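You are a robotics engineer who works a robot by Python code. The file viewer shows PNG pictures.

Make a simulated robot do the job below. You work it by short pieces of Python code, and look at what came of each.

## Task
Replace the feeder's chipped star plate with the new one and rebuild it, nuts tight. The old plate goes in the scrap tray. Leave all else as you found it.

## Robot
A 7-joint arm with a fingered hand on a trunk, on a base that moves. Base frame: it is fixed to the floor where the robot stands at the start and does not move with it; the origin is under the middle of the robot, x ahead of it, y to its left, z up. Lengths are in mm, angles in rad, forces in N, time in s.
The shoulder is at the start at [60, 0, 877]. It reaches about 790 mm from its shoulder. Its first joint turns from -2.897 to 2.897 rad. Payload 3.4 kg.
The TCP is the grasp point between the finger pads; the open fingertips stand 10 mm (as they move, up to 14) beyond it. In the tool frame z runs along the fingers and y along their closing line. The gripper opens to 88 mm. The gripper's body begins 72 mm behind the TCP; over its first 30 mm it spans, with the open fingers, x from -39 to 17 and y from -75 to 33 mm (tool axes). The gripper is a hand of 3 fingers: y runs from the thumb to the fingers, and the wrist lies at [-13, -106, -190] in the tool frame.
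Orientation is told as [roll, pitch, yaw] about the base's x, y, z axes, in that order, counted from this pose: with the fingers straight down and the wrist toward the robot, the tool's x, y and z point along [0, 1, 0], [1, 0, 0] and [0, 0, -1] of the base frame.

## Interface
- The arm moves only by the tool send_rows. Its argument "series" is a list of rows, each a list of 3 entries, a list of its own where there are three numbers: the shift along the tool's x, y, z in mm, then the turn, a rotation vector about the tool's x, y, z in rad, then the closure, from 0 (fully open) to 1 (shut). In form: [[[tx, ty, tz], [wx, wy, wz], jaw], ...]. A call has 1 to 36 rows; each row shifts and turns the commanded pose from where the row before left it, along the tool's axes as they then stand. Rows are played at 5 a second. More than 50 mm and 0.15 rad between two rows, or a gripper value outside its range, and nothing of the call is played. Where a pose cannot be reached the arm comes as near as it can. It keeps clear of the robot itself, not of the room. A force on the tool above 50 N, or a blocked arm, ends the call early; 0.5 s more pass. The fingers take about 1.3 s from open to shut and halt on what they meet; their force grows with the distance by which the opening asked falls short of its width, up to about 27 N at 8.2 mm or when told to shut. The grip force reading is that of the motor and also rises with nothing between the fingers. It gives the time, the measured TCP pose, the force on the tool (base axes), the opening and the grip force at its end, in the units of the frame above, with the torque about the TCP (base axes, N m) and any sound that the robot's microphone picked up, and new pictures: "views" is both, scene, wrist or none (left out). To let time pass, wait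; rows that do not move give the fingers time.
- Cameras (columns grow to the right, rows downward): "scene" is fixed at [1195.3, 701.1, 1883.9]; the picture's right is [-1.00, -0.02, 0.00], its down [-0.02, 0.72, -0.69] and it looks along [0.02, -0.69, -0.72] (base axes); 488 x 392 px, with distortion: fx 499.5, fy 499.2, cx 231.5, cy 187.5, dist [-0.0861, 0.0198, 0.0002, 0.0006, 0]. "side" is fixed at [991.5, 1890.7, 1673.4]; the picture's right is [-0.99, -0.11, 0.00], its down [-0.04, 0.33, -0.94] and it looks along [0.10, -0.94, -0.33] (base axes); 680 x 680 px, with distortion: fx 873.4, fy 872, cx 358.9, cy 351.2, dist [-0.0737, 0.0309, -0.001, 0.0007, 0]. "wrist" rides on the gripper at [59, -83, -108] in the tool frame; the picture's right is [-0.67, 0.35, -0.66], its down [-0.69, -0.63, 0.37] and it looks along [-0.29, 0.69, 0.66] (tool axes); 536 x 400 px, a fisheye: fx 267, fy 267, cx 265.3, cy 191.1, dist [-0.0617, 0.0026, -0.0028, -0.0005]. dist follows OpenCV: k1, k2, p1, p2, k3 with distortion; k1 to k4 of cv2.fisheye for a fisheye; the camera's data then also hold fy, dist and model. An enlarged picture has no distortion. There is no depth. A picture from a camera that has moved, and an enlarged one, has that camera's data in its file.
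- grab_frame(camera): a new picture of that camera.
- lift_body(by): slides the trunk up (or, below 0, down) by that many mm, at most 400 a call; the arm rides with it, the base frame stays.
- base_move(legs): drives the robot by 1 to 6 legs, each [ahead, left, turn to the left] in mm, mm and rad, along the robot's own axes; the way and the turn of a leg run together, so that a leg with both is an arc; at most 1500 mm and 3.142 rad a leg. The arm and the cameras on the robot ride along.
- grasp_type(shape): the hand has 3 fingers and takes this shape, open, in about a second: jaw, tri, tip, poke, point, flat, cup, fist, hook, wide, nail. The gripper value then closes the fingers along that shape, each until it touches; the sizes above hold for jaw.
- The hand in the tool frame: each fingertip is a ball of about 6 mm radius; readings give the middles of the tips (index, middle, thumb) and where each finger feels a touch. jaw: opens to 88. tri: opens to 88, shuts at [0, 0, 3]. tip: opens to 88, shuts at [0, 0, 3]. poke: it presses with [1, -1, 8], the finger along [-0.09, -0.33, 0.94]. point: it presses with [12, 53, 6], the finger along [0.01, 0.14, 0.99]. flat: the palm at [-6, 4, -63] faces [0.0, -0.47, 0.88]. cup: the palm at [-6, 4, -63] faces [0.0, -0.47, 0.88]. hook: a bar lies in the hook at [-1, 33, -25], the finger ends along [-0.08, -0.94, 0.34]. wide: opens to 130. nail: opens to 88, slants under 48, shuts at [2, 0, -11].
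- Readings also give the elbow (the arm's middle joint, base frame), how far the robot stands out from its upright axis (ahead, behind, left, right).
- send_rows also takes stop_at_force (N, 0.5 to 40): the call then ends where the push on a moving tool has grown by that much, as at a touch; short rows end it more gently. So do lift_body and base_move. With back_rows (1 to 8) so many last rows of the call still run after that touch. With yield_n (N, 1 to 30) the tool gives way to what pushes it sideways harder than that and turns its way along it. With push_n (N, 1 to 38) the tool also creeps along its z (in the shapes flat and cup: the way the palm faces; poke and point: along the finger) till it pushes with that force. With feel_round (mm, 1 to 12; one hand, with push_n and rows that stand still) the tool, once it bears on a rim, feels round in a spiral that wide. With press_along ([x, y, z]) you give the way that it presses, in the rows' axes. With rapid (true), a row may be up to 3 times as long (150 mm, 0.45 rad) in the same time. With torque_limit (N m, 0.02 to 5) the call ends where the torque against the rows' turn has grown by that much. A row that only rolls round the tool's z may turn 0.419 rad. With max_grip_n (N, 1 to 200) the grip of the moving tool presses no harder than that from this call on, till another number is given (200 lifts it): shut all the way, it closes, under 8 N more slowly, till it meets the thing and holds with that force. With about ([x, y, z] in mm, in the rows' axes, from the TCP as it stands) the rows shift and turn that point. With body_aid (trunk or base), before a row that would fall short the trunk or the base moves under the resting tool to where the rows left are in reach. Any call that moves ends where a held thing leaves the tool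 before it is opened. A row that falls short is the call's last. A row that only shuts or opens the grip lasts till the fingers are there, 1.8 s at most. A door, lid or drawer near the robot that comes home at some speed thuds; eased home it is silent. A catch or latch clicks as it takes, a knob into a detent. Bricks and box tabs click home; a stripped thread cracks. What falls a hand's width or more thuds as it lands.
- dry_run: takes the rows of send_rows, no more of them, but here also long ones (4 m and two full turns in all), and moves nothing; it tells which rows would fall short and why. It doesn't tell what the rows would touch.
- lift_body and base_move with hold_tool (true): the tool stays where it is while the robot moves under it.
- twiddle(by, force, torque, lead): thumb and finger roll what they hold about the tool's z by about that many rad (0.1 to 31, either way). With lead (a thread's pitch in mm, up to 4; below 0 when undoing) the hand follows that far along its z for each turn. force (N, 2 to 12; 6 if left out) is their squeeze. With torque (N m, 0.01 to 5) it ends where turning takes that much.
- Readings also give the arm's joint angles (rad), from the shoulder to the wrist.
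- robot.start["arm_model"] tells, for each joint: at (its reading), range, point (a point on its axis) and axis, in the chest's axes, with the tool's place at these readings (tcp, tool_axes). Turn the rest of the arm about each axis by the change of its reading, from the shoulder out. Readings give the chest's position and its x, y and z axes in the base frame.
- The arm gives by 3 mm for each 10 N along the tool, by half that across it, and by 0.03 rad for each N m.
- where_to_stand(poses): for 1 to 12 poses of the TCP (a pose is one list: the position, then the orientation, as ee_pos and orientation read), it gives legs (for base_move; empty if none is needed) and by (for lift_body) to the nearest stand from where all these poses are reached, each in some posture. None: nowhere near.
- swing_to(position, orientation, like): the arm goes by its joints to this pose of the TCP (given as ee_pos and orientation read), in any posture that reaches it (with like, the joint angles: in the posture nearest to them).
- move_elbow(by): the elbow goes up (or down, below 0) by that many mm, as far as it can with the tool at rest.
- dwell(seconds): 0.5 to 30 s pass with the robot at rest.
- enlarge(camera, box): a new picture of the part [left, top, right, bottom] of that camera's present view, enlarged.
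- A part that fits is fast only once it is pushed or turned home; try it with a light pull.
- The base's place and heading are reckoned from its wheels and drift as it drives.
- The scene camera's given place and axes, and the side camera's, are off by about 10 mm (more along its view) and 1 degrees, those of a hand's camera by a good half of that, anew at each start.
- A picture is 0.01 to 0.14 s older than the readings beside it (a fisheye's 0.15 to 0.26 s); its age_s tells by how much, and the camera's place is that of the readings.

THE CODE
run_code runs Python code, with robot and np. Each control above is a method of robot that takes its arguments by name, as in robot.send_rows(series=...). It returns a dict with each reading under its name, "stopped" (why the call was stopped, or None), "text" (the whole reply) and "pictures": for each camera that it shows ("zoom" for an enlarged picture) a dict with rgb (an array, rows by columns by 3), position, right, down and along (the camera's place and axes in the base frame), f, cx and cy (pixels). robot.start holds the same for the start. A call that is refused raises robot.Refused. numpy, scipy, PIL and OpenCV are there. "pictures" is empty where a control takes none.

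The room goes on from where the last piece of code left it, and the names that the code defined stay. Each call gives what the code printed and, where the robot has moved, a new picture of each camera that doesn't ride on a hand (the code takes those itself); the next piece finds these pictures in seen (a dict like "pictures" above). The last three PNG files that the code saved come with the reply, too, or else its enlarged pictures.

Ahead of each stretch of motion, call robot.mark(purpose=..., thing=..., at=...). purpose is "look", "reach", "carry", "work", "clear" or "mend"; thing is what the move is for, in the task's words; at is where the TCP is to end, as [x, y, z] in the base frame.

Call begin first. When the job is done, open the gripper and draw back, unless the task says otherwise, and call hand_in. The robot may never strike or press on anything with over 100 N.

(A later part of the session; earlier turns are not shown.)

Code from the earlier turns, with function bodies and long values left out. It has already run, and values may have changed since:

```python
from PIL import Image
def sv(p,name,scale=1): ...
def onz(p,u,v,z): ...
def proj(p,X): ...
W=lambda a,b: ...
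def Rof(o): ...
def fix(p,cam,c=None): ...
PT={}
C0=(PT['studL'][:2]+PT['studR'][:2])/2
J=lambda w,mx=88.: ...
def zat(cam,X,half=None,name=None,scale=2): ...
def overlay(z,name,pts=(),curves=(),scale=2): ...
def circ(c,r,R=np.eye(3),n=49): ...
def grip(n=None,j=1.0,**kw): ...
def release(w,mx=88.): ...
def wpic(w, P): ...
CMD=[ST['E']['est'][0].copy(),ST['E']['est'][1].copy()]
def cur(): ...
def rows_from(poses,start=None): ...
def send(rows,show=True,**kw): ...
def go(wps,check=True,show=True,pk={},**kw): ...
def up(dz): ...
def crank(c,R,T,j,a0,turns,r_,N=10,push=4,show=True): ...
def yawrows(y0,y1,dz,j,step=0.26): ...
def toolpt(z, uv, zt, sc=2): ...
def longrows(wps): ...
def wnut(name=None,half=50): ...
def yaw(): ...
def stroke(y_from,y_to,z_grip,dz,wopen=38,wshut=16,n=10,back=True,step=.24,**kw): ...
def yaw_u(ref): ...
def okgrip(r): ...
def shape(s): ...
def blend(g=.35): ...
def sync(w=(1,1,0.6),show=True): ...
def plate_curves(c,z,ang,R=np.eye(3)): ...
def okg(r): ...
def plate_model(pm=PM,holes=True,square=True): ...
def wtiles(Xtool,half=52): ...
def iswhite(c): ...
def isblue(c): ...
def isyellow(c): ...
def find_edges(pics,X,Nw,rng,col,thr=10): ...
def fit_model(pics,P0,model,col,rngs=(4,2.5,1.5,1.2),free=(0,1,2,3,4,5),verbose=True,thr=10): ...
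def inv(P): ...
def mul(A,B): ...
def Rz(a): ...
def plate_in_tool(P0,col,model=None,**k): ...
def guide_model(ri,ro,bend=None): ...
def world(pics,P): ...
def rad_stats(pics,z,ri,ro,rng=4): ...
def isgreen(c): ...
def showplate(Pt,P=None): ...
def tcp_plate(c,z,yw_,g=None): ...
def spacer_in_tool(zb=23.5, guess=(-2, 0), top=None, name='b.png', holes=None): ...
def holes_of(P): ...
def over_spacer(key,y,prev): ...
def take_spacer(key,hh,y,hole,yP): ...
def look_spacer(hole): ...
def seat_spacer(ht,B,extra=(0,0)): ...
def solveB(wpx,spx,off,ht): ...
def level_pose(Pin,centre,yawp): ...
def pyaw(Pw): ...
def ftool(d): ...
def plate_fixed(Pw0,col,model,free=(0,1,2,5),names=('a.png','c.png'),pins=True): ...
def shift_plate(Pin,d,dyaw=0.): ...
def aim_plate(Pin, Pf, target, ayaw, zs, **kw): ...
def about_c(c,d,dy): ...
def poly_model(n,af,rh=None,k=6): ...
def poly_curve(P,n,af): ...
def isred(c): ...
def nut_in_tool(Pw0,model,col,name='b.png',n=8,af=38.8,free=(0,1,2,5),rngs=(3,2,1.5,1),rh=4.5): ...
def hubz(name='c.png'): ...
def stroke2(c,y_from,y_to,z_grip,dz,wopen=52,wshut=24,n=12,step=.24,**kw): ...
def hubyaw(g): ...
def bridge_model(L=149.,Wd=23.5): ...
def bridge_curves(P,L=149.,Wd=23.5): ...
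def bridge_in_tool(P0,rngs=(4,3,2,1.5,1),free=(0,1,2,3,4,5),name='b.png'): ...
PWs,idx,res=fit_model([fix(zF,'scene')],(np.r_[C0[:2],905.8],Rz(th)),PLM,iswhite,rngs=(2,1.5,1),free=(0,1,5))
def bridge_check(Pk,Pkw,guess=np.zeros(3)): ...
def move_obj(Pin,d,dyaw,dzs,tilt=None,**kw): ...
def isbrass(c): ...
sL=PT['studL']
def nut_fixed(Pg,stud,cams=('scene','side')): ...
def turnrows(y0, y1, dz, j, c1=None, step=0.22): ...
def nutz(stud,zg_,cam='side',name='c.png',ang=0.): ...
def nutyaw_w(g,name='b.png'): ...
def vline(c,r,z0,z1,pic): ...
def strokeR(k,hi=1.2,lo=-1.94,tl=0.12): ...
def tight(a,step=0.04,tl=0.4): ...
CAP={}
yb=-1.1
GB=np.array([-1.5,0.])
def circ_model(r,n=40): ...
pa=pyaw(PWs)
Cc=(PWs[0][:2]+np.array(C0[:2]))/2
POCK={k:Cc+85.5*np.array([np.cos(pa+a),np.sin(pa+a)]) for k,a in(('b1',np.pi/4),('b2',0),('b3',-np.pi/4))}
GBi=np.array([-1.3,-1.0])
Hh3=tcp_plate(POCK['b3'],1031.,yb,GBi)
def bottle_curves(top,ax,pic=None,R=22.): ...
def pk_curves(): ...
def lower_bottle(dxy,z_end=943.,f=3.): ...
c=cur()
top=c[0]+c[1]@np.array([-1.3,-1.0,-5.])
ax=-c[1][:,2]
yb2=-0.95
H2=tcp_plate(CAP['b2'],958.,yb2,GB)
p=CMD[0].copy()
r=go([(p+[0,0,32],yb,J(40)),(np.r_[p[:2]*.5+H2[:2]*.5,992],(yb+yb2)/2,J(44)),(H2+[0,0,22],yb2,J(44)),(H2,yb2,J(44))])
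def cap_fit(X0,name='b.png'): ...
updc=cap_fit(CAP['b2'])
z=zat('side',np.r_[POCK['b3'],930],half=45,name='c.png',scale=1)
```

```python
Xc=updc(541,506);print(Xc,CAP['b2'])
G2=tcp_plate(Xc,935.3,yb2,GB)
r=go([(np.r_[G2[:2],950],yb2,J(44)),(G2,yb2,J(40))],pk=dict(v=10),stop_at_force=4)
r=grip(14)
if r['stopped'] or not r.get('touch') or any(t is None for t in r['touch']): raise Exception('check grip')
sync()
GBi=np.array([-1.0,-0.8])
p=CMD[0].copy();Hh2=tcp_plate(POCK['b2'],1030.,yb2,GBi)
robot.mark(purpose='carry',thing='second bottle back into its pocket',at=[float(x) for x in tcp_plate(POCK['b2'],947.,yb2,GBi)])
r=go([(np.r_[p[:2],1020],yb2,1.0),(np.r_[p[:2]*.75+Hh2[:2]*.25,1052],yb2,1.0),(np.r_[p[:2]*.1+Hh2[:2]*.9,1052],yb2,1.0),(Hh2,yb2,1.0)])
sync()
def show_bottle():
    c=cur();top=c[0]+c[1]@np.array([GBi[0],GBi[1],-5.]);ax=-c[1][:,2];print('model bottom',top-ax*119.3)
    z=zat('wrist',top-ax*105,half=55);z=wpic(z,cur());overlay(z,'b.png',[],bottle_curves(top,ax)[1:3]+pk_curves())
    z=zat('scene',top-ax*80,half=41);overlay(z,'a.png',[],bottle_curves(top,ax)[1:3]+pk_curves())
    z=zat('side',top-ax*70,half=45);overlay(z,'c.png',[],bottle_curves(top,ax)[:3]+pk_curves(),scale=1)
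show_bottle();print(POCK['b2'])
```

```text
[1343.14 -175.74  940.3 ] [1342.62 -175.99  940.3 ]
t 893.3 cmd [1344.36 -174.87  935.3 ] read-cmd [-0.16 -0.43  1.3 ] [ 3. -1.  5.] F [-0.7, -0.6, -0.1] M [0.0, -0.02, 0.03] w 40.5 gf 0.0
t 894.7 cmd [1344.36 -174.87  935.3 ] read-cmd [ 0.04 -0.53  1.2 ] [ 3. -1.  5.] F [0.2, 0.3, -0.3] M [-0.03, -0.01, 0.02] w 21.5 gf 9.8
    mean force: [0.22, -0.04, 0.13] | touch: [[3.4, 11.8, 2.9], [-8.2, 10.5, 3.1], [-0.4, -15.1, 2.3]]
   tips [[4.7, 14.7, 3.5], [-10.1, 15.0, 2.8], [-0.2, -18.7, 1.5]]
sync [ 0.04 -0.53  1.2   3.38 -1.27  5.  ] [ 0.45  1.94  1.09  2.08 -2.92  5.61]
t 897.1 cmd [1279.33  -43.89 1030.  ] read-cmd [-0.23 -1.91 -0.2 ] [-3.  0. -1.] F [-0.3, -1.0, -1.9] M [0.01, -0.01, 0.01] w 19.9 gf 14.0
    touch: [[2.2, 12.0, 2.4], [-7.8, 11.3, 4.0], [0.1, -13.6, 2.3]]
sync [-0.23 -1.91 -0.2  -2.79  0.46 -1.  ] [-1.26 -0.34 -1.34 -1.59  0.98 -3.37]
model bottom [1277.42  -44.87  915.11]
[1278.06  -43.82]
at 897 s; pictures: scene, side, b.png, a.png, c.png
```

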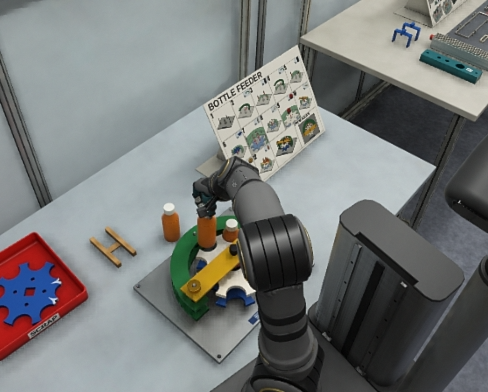

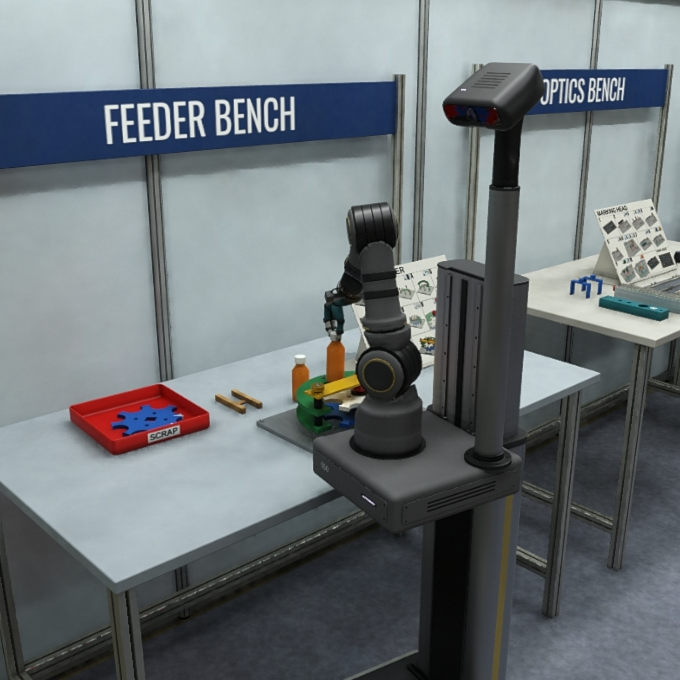

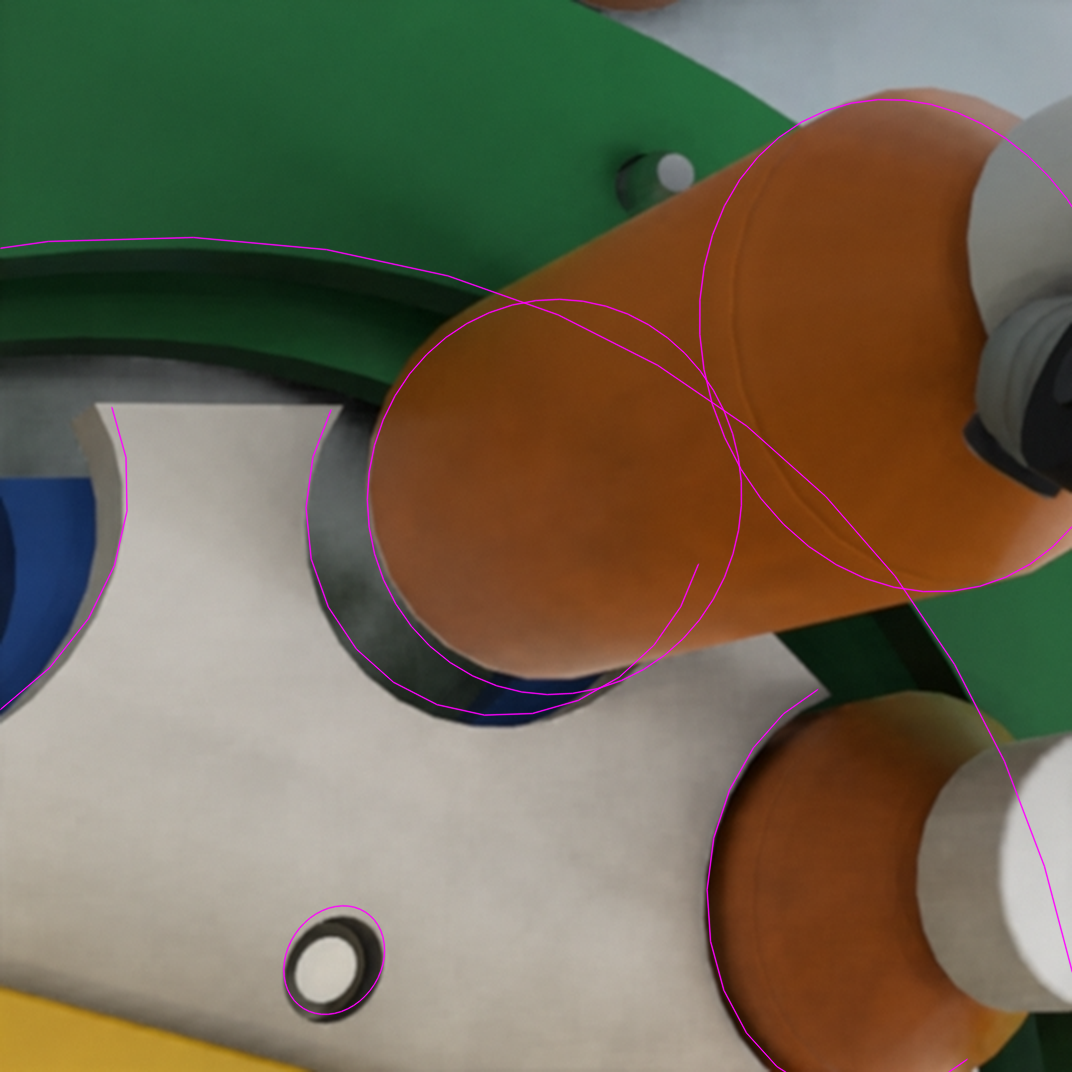

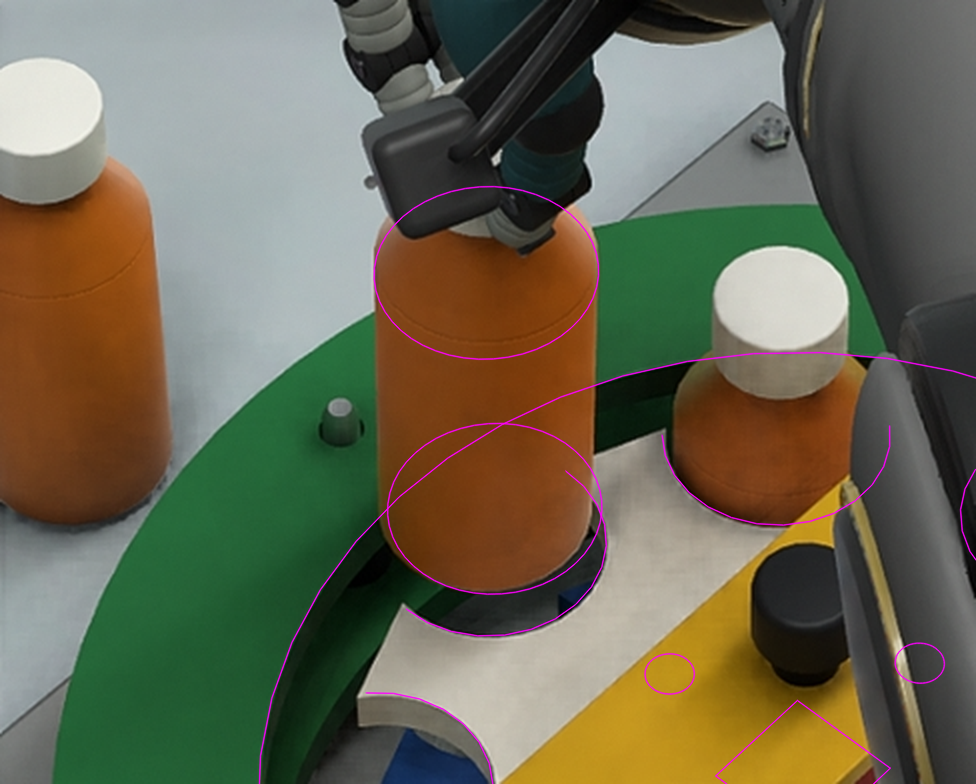

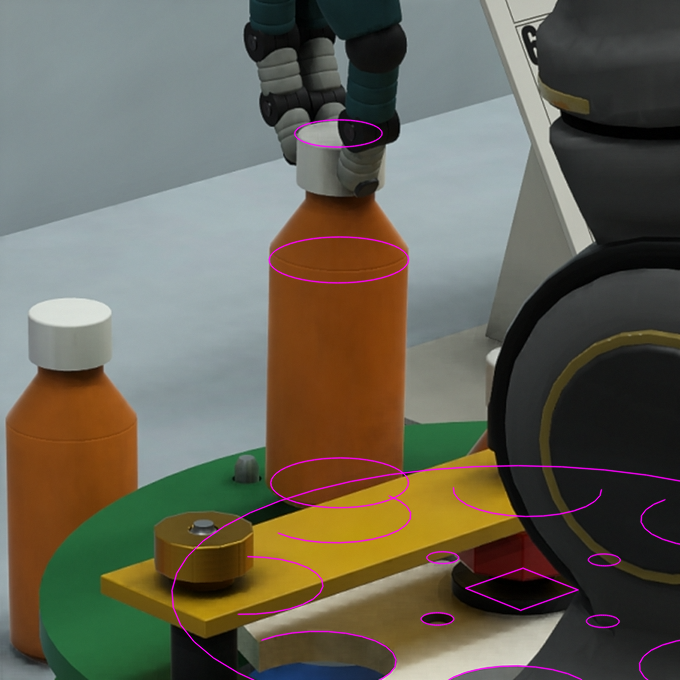

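```python
r=lower_bottle((-1.1,2.3))
c=cur();top=c[0]+c[1]@np.array([-1.0,-0.8,-4.]);ax=-c[1][:,2]
z=zat('wrist',top-ax*40,half=65);z=wpic(z,cur());overlay(z,'b.png',[],bottle_curves(top,ax)[:1]+pk_curves())
```

```text
t 901.3 cmd [1277.66  -42.45  947.02] read-cmd [ 1.24 -0.65 -0.02] [ 1.  1. -2.] F [0.2, -0.5, 0.6] M [0.03, -0.01, 0.02] w 20.6 gf 14.1
    touch: [[4.2, 10.9, 2.0], [-9.2, 11.0, 2.7], [-0.1, -15.0, 2.4]] | stopped in row 18: the force on the tool changed by as much as was asked; the commanded pose now lies on the row's line, as far along as the tool got
at 901 s; pictures: scene, side, b.png
```

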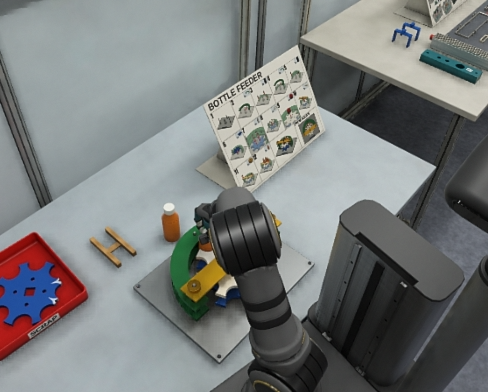

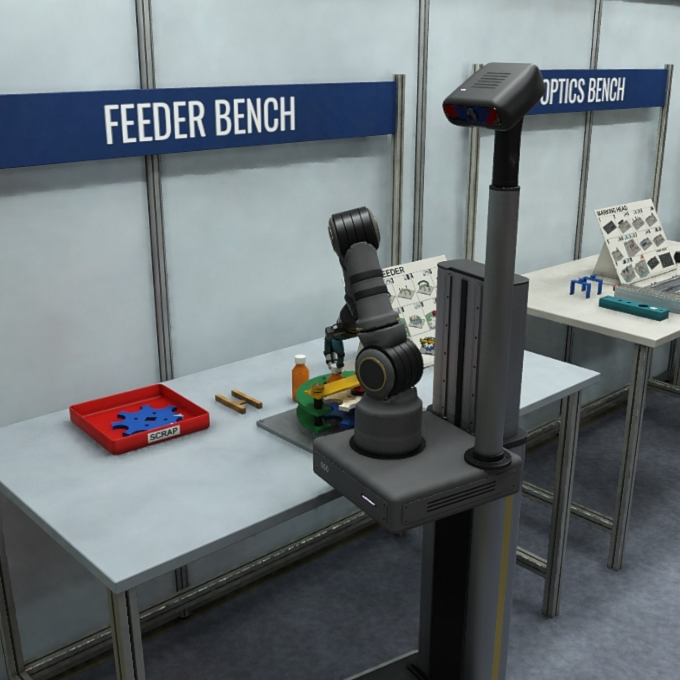

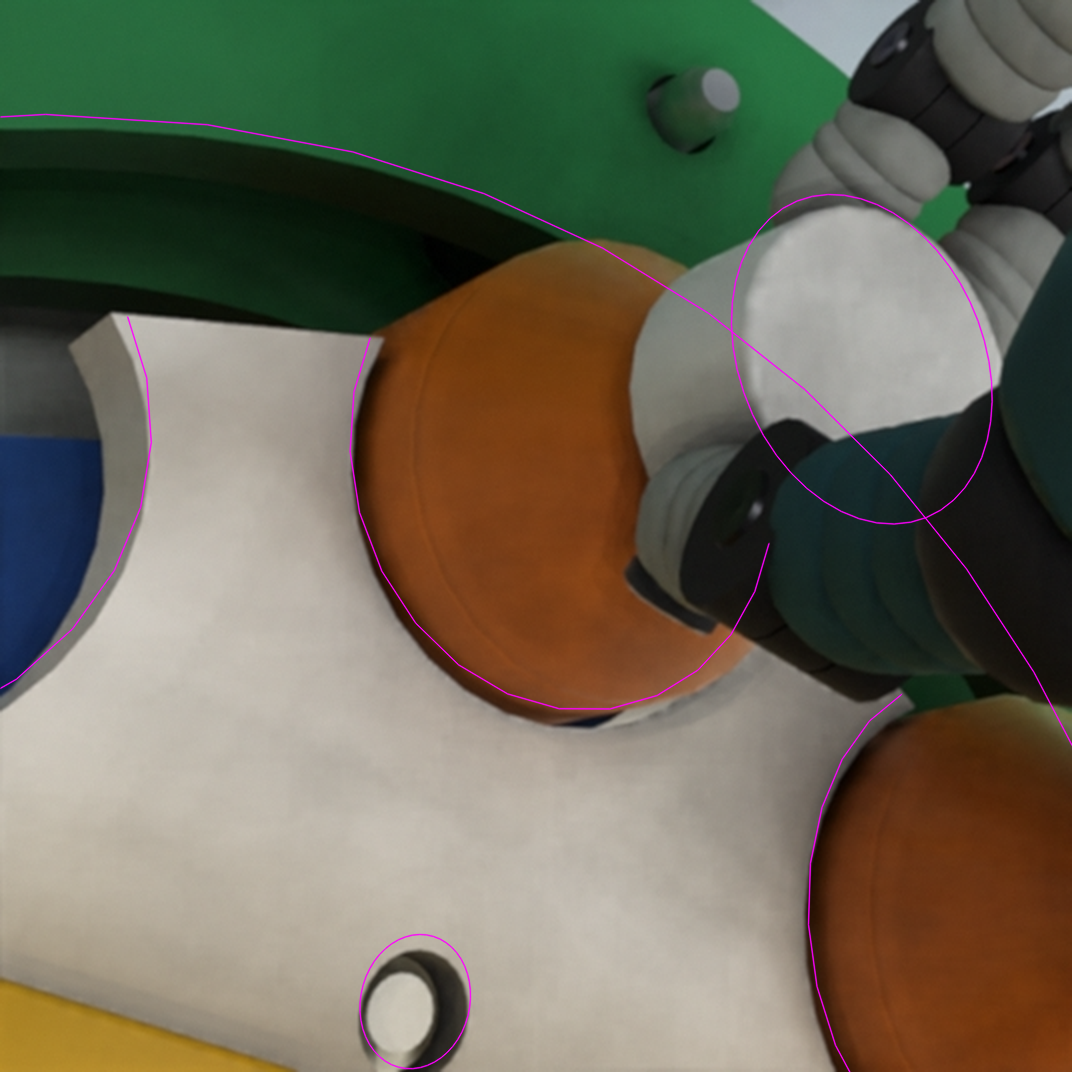

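```python
robot.mark(purpose='clear',thing='second bottle',at=[float(x) for x in up(30)])
r=release(40)
yb1=-1.15
H1=tcp_plate(CAP['b1'],958.,yb1,GB)
robot.mark(purpose='reach',thing='first bottle',at=[float(x) for x in tcp_plate(CAP['b1'],935.,yb1,GB)])
p=CMD[0].copy()
r=go([(p+[0,0,32],yb2,J(42)),(np.r_[p[:2]*.5+H1[:2]*.5,992],(yb1+yb2)/2,J(44)),(H1+[0,0,22],yb1,J(44)),(H1,yb1,J(44))])
print(r['joint angles']);sync()
updc=cap_fit(CAP['b1'])
z=zat('side',np.r_[POCK['b2'],930],half=45,name='c.png',scale=1)
```

```text
t 904.6 cmd [1381.41 -129.34  958.  ] read-cmd [ 2.39  0.34 -0.3 ] [1. 1. 2.] F [-0.8, -0.3, 0.0] M [0.02, 0.01, -0.04] w 43.3 gf 0.1
[1.122, 0.784, -0.881, 1.606, -2.042, -0.503, 2.475]
sync [ 2.39  0.34 -0.3   0.5   1.32  2.  ] [ 2.31  0.51  2.17 -0.45  1.17  0.11]
pred box centre [559.54 491.49] box [387.66 282.62] [731.42 700.35]
at 905 s; pictures: scene, side, b.png, c.png
```

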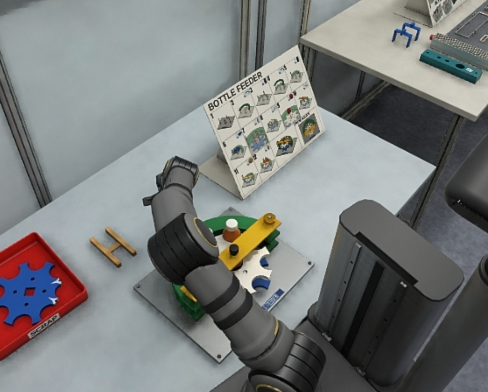

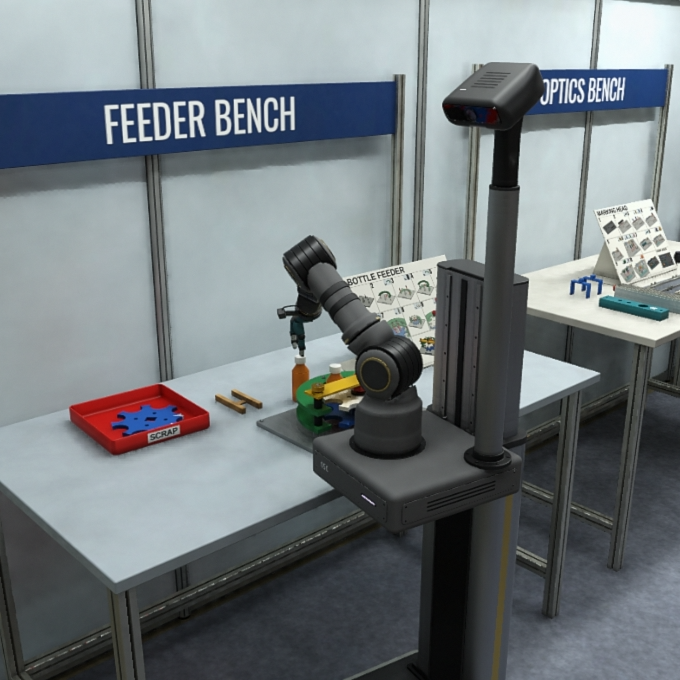

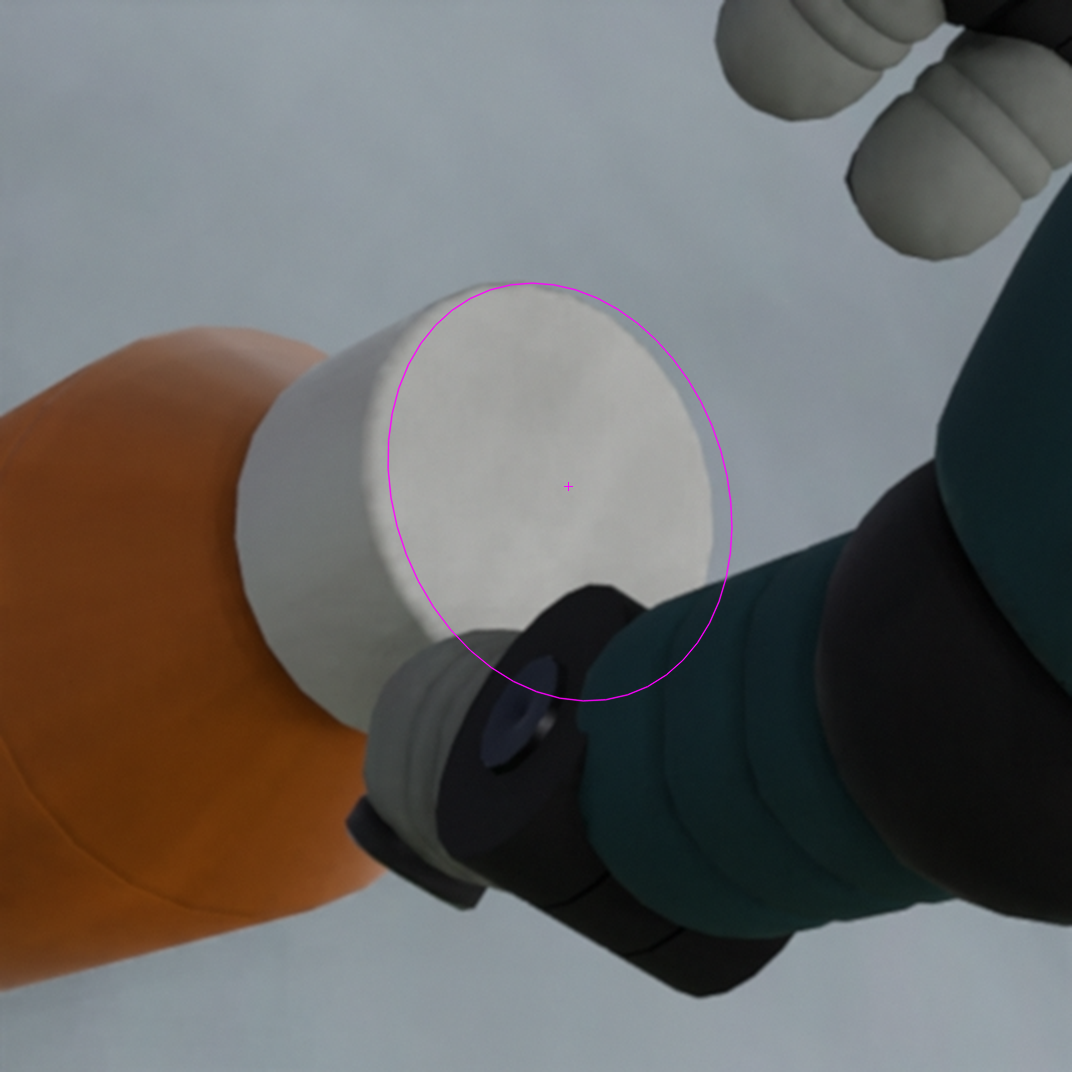

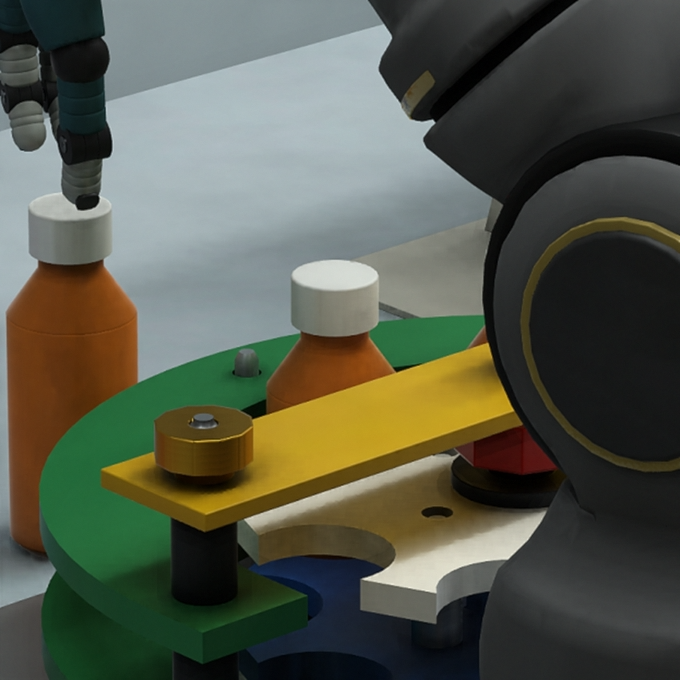

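```python
Xc=updc(539,491);print(Xc,CAP['b1']);Xc=Xc*.7+CAP['b1']*.3
G1=tcp_plate(Xc,935.3,yb1,GB)
r=go([(np.r_[G1[:2],950],yb1,J(44)),(G1,yb1,J(40))],pk=dict(v=10),stop_at_force=4)
r=grip(14)
if r['stopped'] or not r.get('touch') or any(t is None for t in r['touch']): raise Exception('check grip')
sync()
GBi=np.array([-1.0,-0.5])
p=CMD[0].copy();Hh1=tcp_plate(POCK['b1'],1030.,yb1,GBi)
robot.mark(purpose='carry',thing='first bottle back into its pocket',at=[float(x) for x in tcp_plate(POCK['b1'],947.,yb1,GBi)])
r=go([(np.r_[p[:2],1020],yb1,1.0),(np.r_[W(32,180)[:2],1056],yb1,1.0),(np.r_[W(63,80)[:2],1056],yb1,1.0),(Hh1,yb1,1.0)])
print(r['joint angles']);sync()
show_bottle();print(POCK['b1'])
```

```text
[1380.78 -128.48  940.3 ] [1380.04 -129.95  940.3 ]
t 906.1 cmd [1381.93 -128.31  935.3 ] read-cmd [-0.63 -1.69  1.6 ] [0. 2. 2.] F [0.7, 0.2, -0.7] M [0.01, 0.0, -0.02] w 39.5 gf 0.1
t 907.5 cmd [1381.93 -128.31  935.3 ] read-cmd [-0.53 -1.69  1.5 ] [1. 1. 2.] F [-0.5, -1.3, -0.6] M [-0.06, 0.01, -0.01] w 22.3 gf 12.8
    mean force: [0.12, -0.23, -0.07] | touch: [[4.0, 12.6, 3.0], [-7.0, 11.9, 2.4], [0.4, -14.0, 1.8]]
   tips [[6.5, 15.9, 2.4], [-9.0, 16.1, 2.8], [-0.2, -18.3, 2.4]]
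sync [-0.53 -1.69  1.5   0.5   1.32  2.  ] [-1.48 -0.22  0.95  0.56  0.08  0.13]
t 910.0 cmd [1298.19   18.75 1030.  ] read-cmd [-1.09  1.35 -1.3 ] [-1.  1.  2.] F [0.3, 0.1, -1.6] M [-0.03, 0.01, 0.01] w 20.5 gf 14.4
    touch: [[4.3, 12.6, 2.7], [-6.2, 12.5, 3.6], [0.3, -13.4, 2.9]]
[-0.047, 0.429, -1.97, 2.307, -2.227, -0.485, 2.443]
sync [-1.09  1.35 -1.3  -1.32  0.5   2.  ] [-1.22  3.08 -0.69  0.75 -0.53 -1.23]
model bottom [1296.19   20.47  914.94]
[1297.08   18.79]
at 910 s; pictures: scene, side, b.png, a.png, c.png
```

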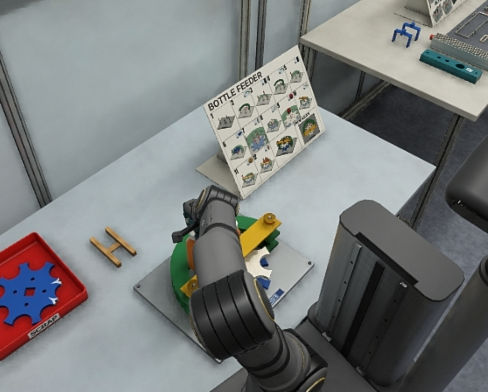

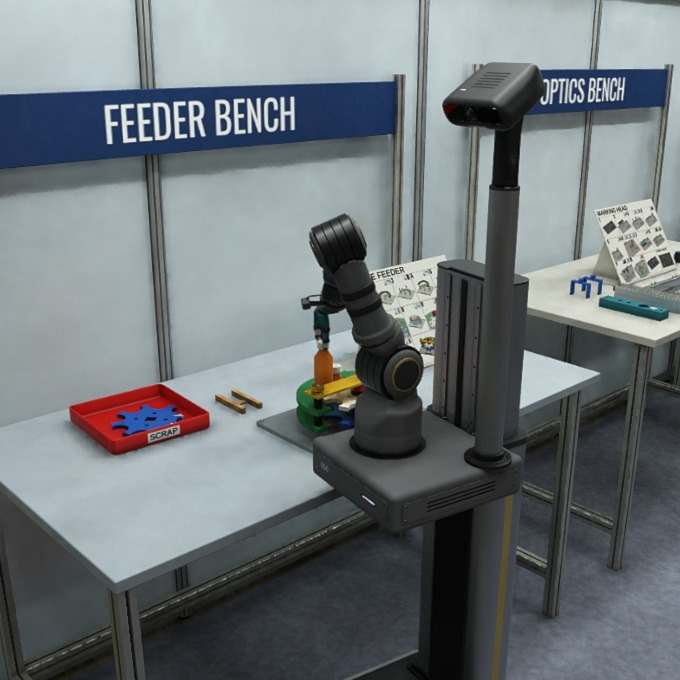

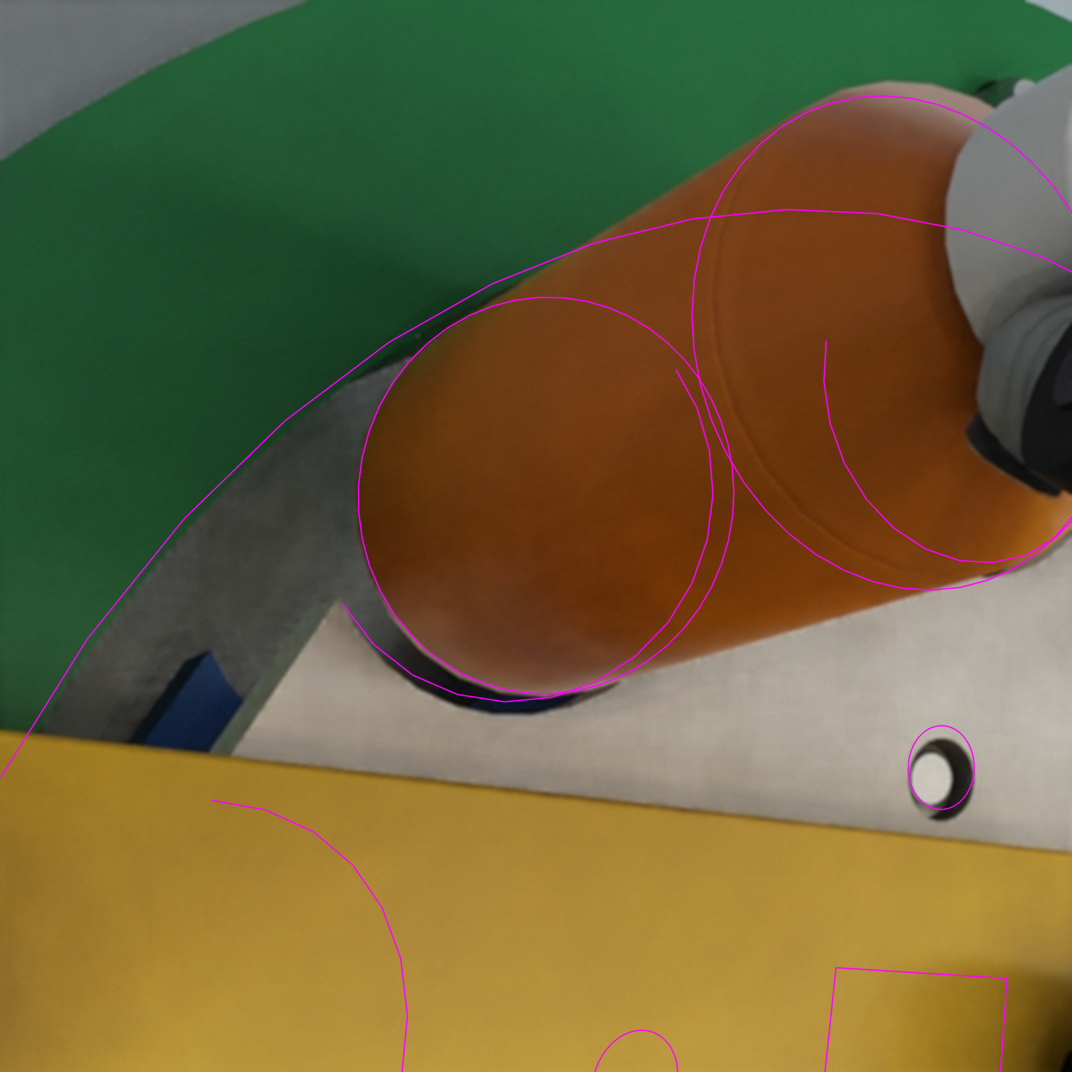

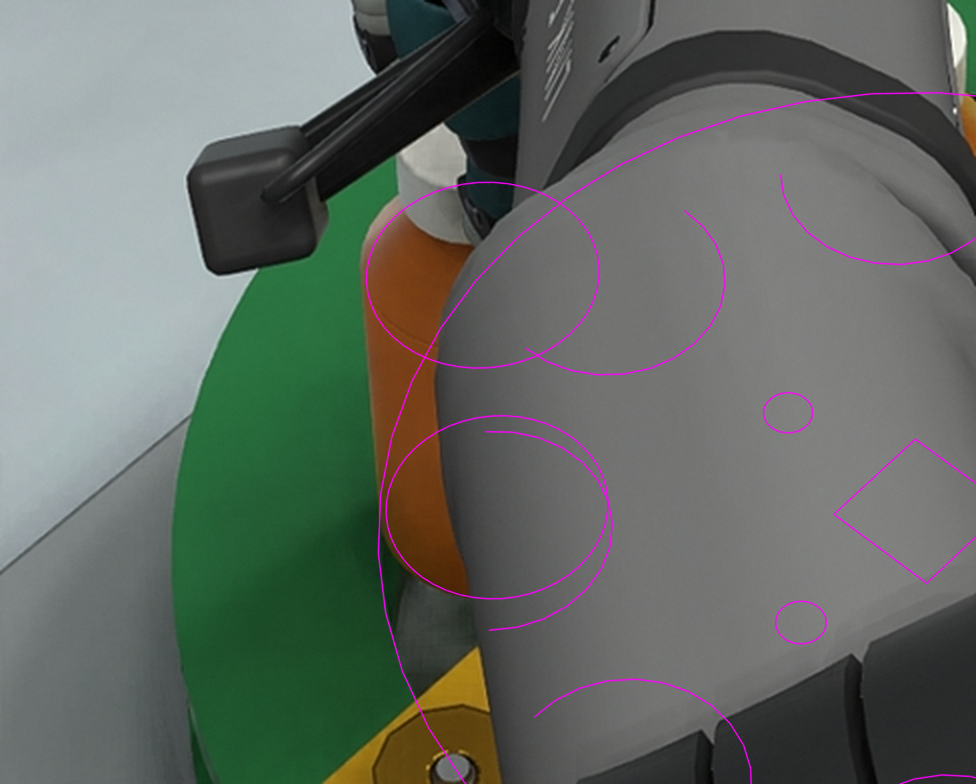

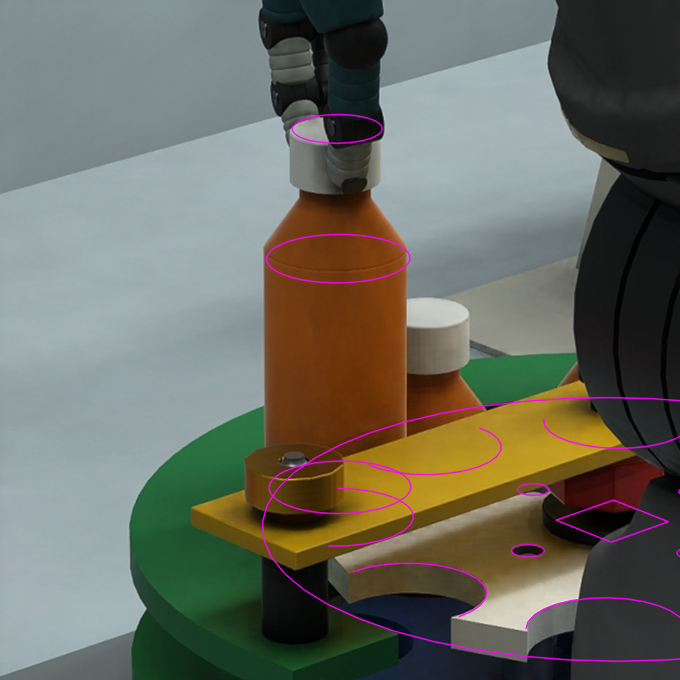

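```python
r=lower_bottle((-0.3,-1.2))
c=cur();top=c[0]+c[1]@np.array([-1.0,-0.8,-4.]);ax=-c[1][:,2]
z=zat('wrist',top-ax*40,half=65);z=wpic(z,cur());overlay(z,'b.png',[],bottle_curves(top,ax)[:1]+pk_curves())
z=zat('side',np.r_[POCK['b1'],930],half=45,name='c.png',scale=1)
```

```text
t 914.3 cmd [1297.     19.25  948.18] read-cmd [ 0.9  -1.05  0.02] [-1.  1.  2.] F [-0.9, 0.3, -1.5] M [0.03, -0.01, -0.03] w 21.0 gf 14.3
    touch: [[4.3, 11.6, 3.0], [-7.3, 11.7, 3.2], [0.2, -13.7, 1.8]] | stopped in row 18: the force on the tool changed by as much as was asked; the commanded pose now lies on the row's line, as far along as the tool got
at 914 s; pictures: scene, side, b.png, c.png
```

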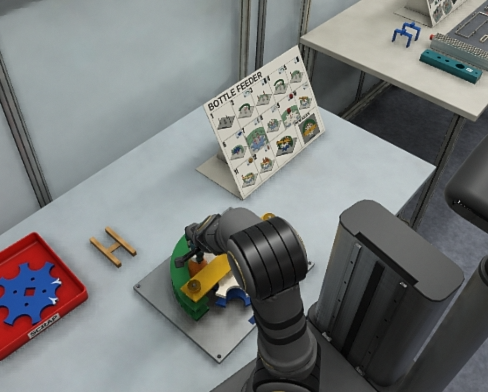

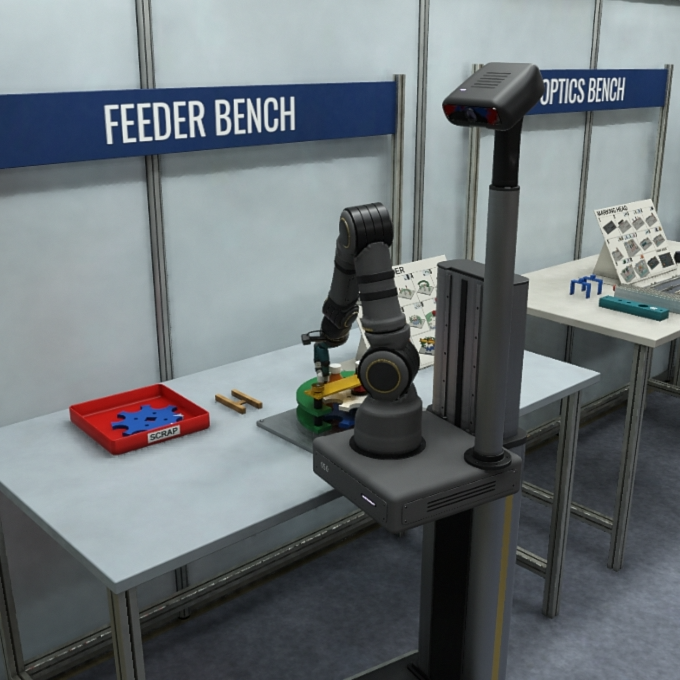

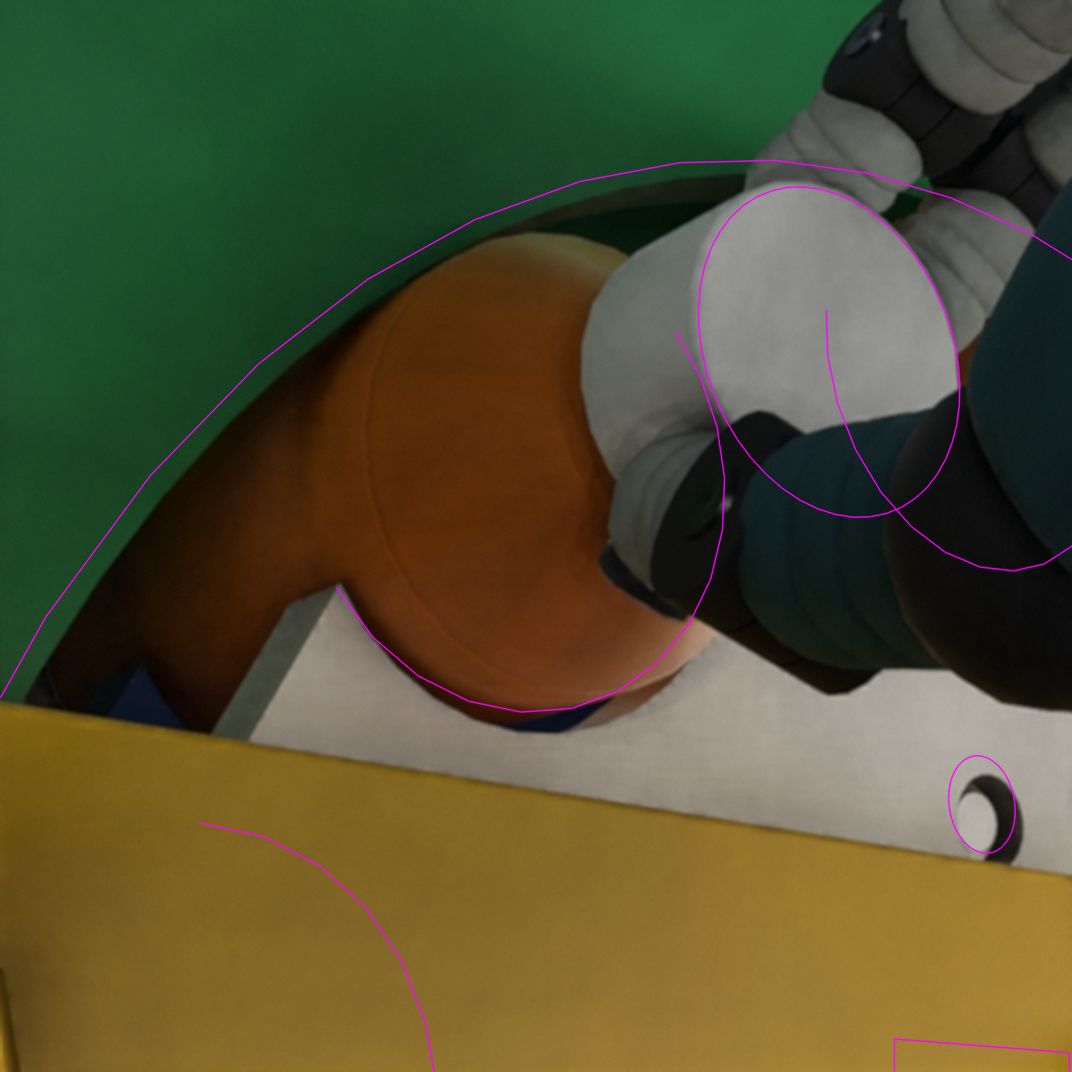

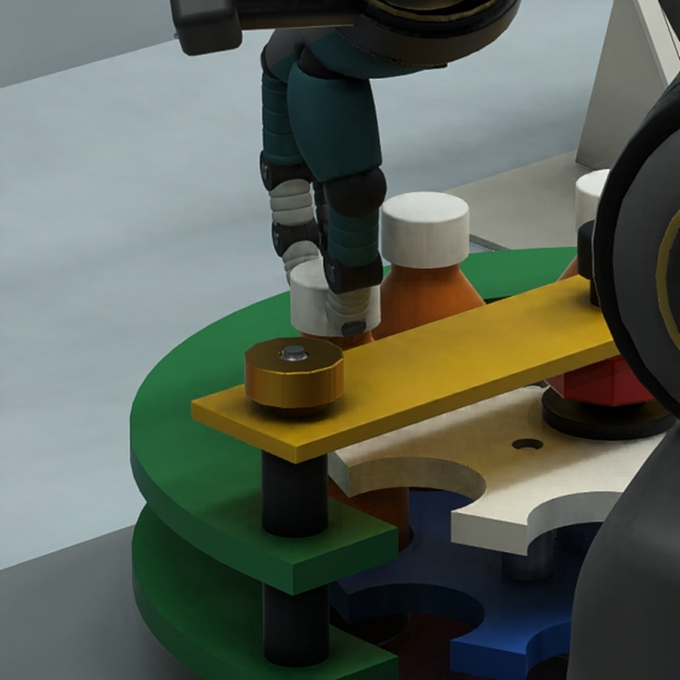

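```python
E=np.array([1490.,150.,1080.])
robot.mark(purpose='clear',thing='first bottle and the finished feeder',at=[float(x) for x in E])
r=release(38)
p=CMD[0].copy()
r=go([(p+[0,0,55],yb1,J(42)),(np.r_[p[:2]*.6+E[:2]*.4,1062],-0.7,J(70)),(E,-0.1,0.0)])
print(r['text'])
z=zat('scene',np.r_[C0[:2],900],half=75,name='a.png',scale=2)
z=zat('side',np.r_[C0[:2],900]+[60,0,0],half=70,name='c.png',scale=1)
w=robot.grab_frame(camera='wrist')['pictures']['wrist'];sv(w,'b.png',2)
```

```text
t 918.7 cmd [1490.  150. 1080.] read-cmd [ 0.6 -2.1  0. ] [-4.  2. -2.] F [0.4, 0.6, 0.1] M [-0.02, -0.01, 0.04] w 80.7 gf 0.0
time: 918.7
ee_pos: [1490.6, 147.9, 1080.0]
orientation: [-0.004, 0.002, -0.102]
ft_force: [0.4, 0.6, 0.1]
moment: [-0.02, -0.01, 0.04]
gripper_width: 80.7
gripper_force: 0.0
shape: jaw
fingertips: [[6.2, 48.9, 1.6], [-9.5, 50.2, 2.9], [-0.6, -49.9, 1.1]]
joint angles: [0.005, 0.136, -1.41, 1.955, -2.4, -0.733, 2.1]
elbow: [1168.8, 354.5, 1356.8]
joints allow a turn about the tool's z of: [0.873, -1.92]
trunk travel left (down, up): [-576.0, 14.0]
robot x, y, heading: [1070.6, 316.5, 0.691]
stands out: [272.0, 274.0, 280.0, 455.0]
chest position: [1070.3, 315.4, 1101.6]
chest axes: [[0.7698, 0.6383, 0.0008], [-0.6383, 0.7698, -0.0001], [-0.0006, -0.0004, 1.0]]
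at 920 s; pictures: scene, side, a.png, c.png, b.png
```

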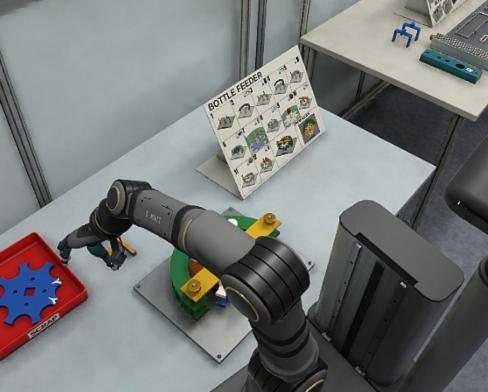

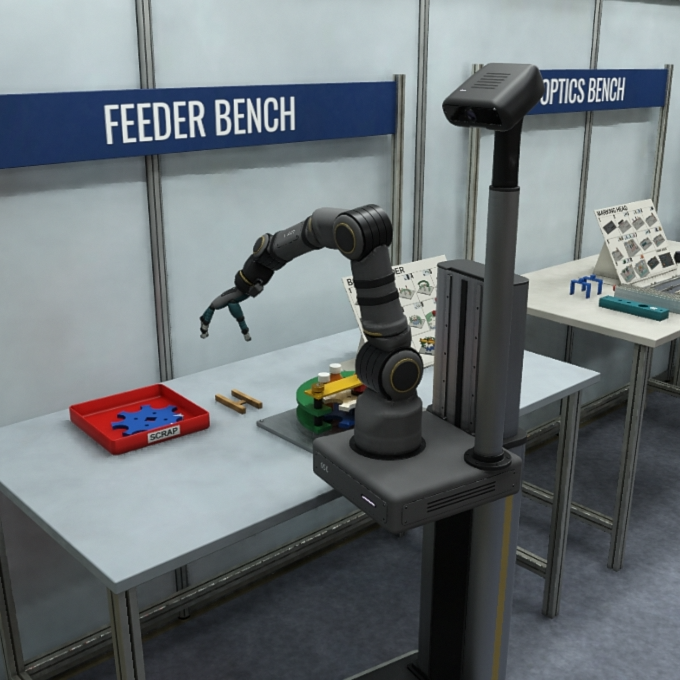

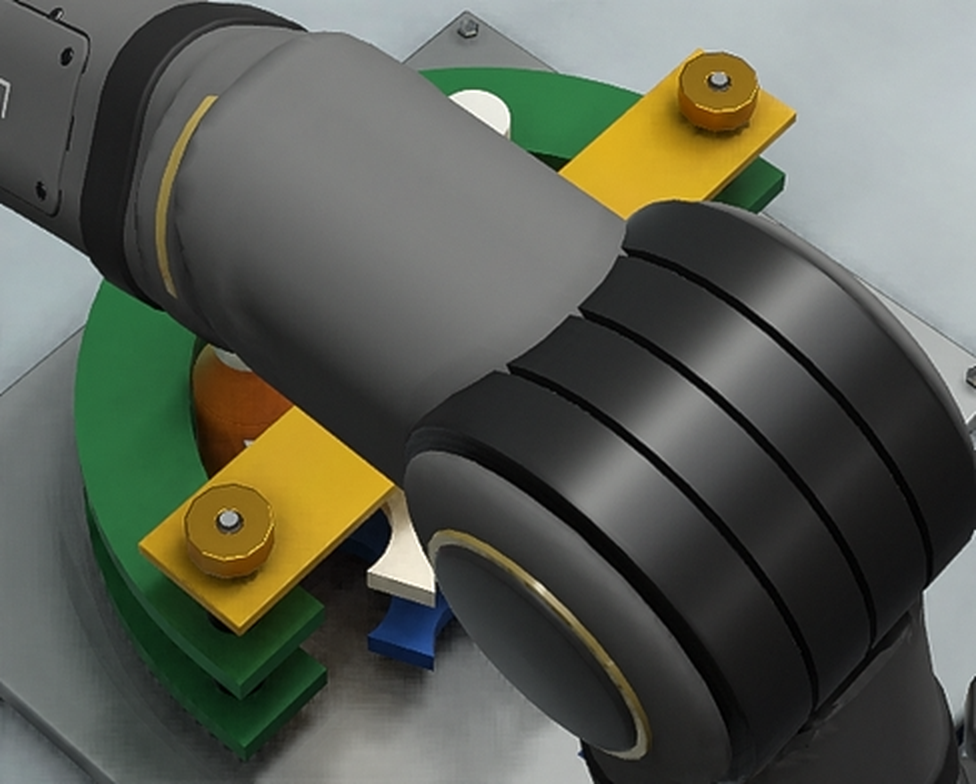

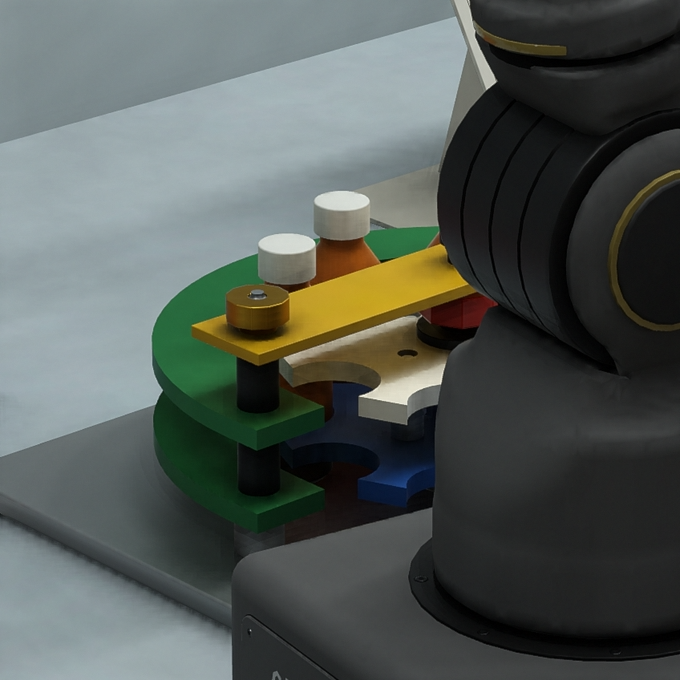

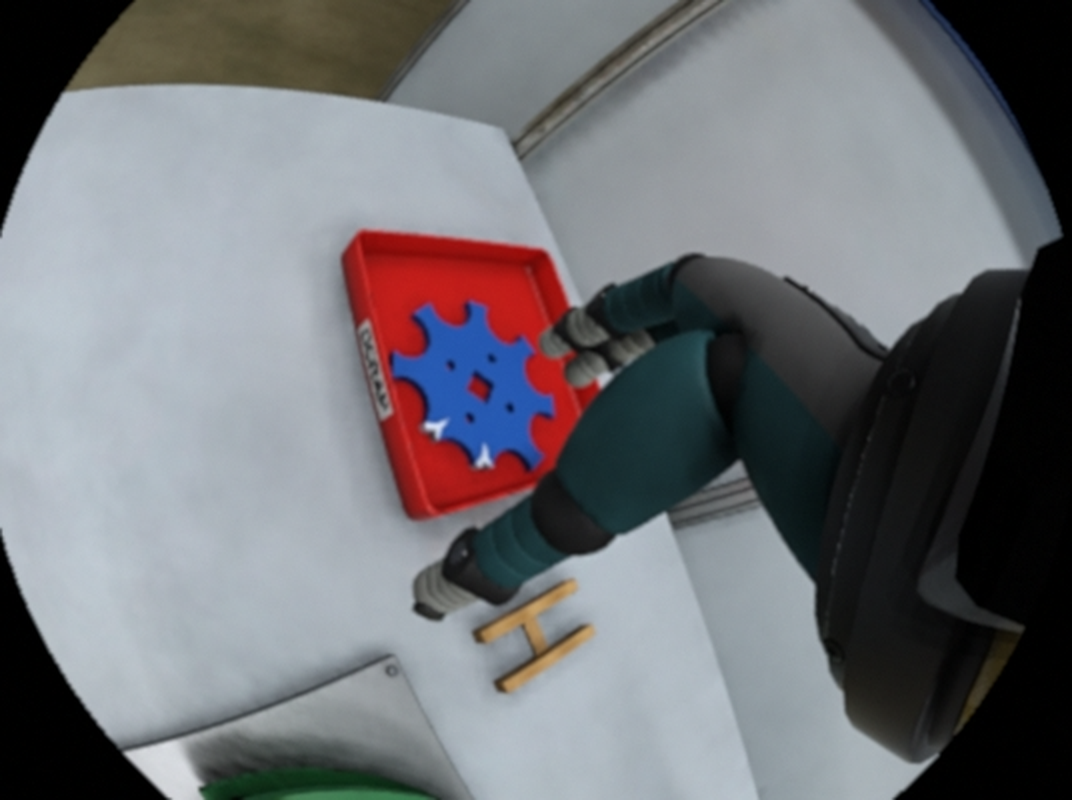

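```python
s0=np.asarray(robot.start['pictures']['scene']['rgb']).astype('uint8');s1=np.asarray(robot.grab_frame(camera='scene')['pictures']['scene']['rgb']).astype('uint8')
Image.fromarray(np.hstack([s0,s1])).resize((1952,784),Image.LANCZOS).save('a.png')
zc_=robot.enlarge(camera='scene',box=[195,40,335,205])['pictures']['zoom'];sv(zc_,'b.png',3)
z=zat('side',np.r_[POCK['b1'],930],half=45)
overlay(z,'c.png',[PT['b1'],PT['b2'],sL,np.r_[sL[:2],960.5]],[circ(PT['b1'],13.7),circ(PT['b2'],13.7),circ(PT['b3'],13.7)],scale=1)
```

```text
at 924 s; pictures: a.png, b.png, c.png
```

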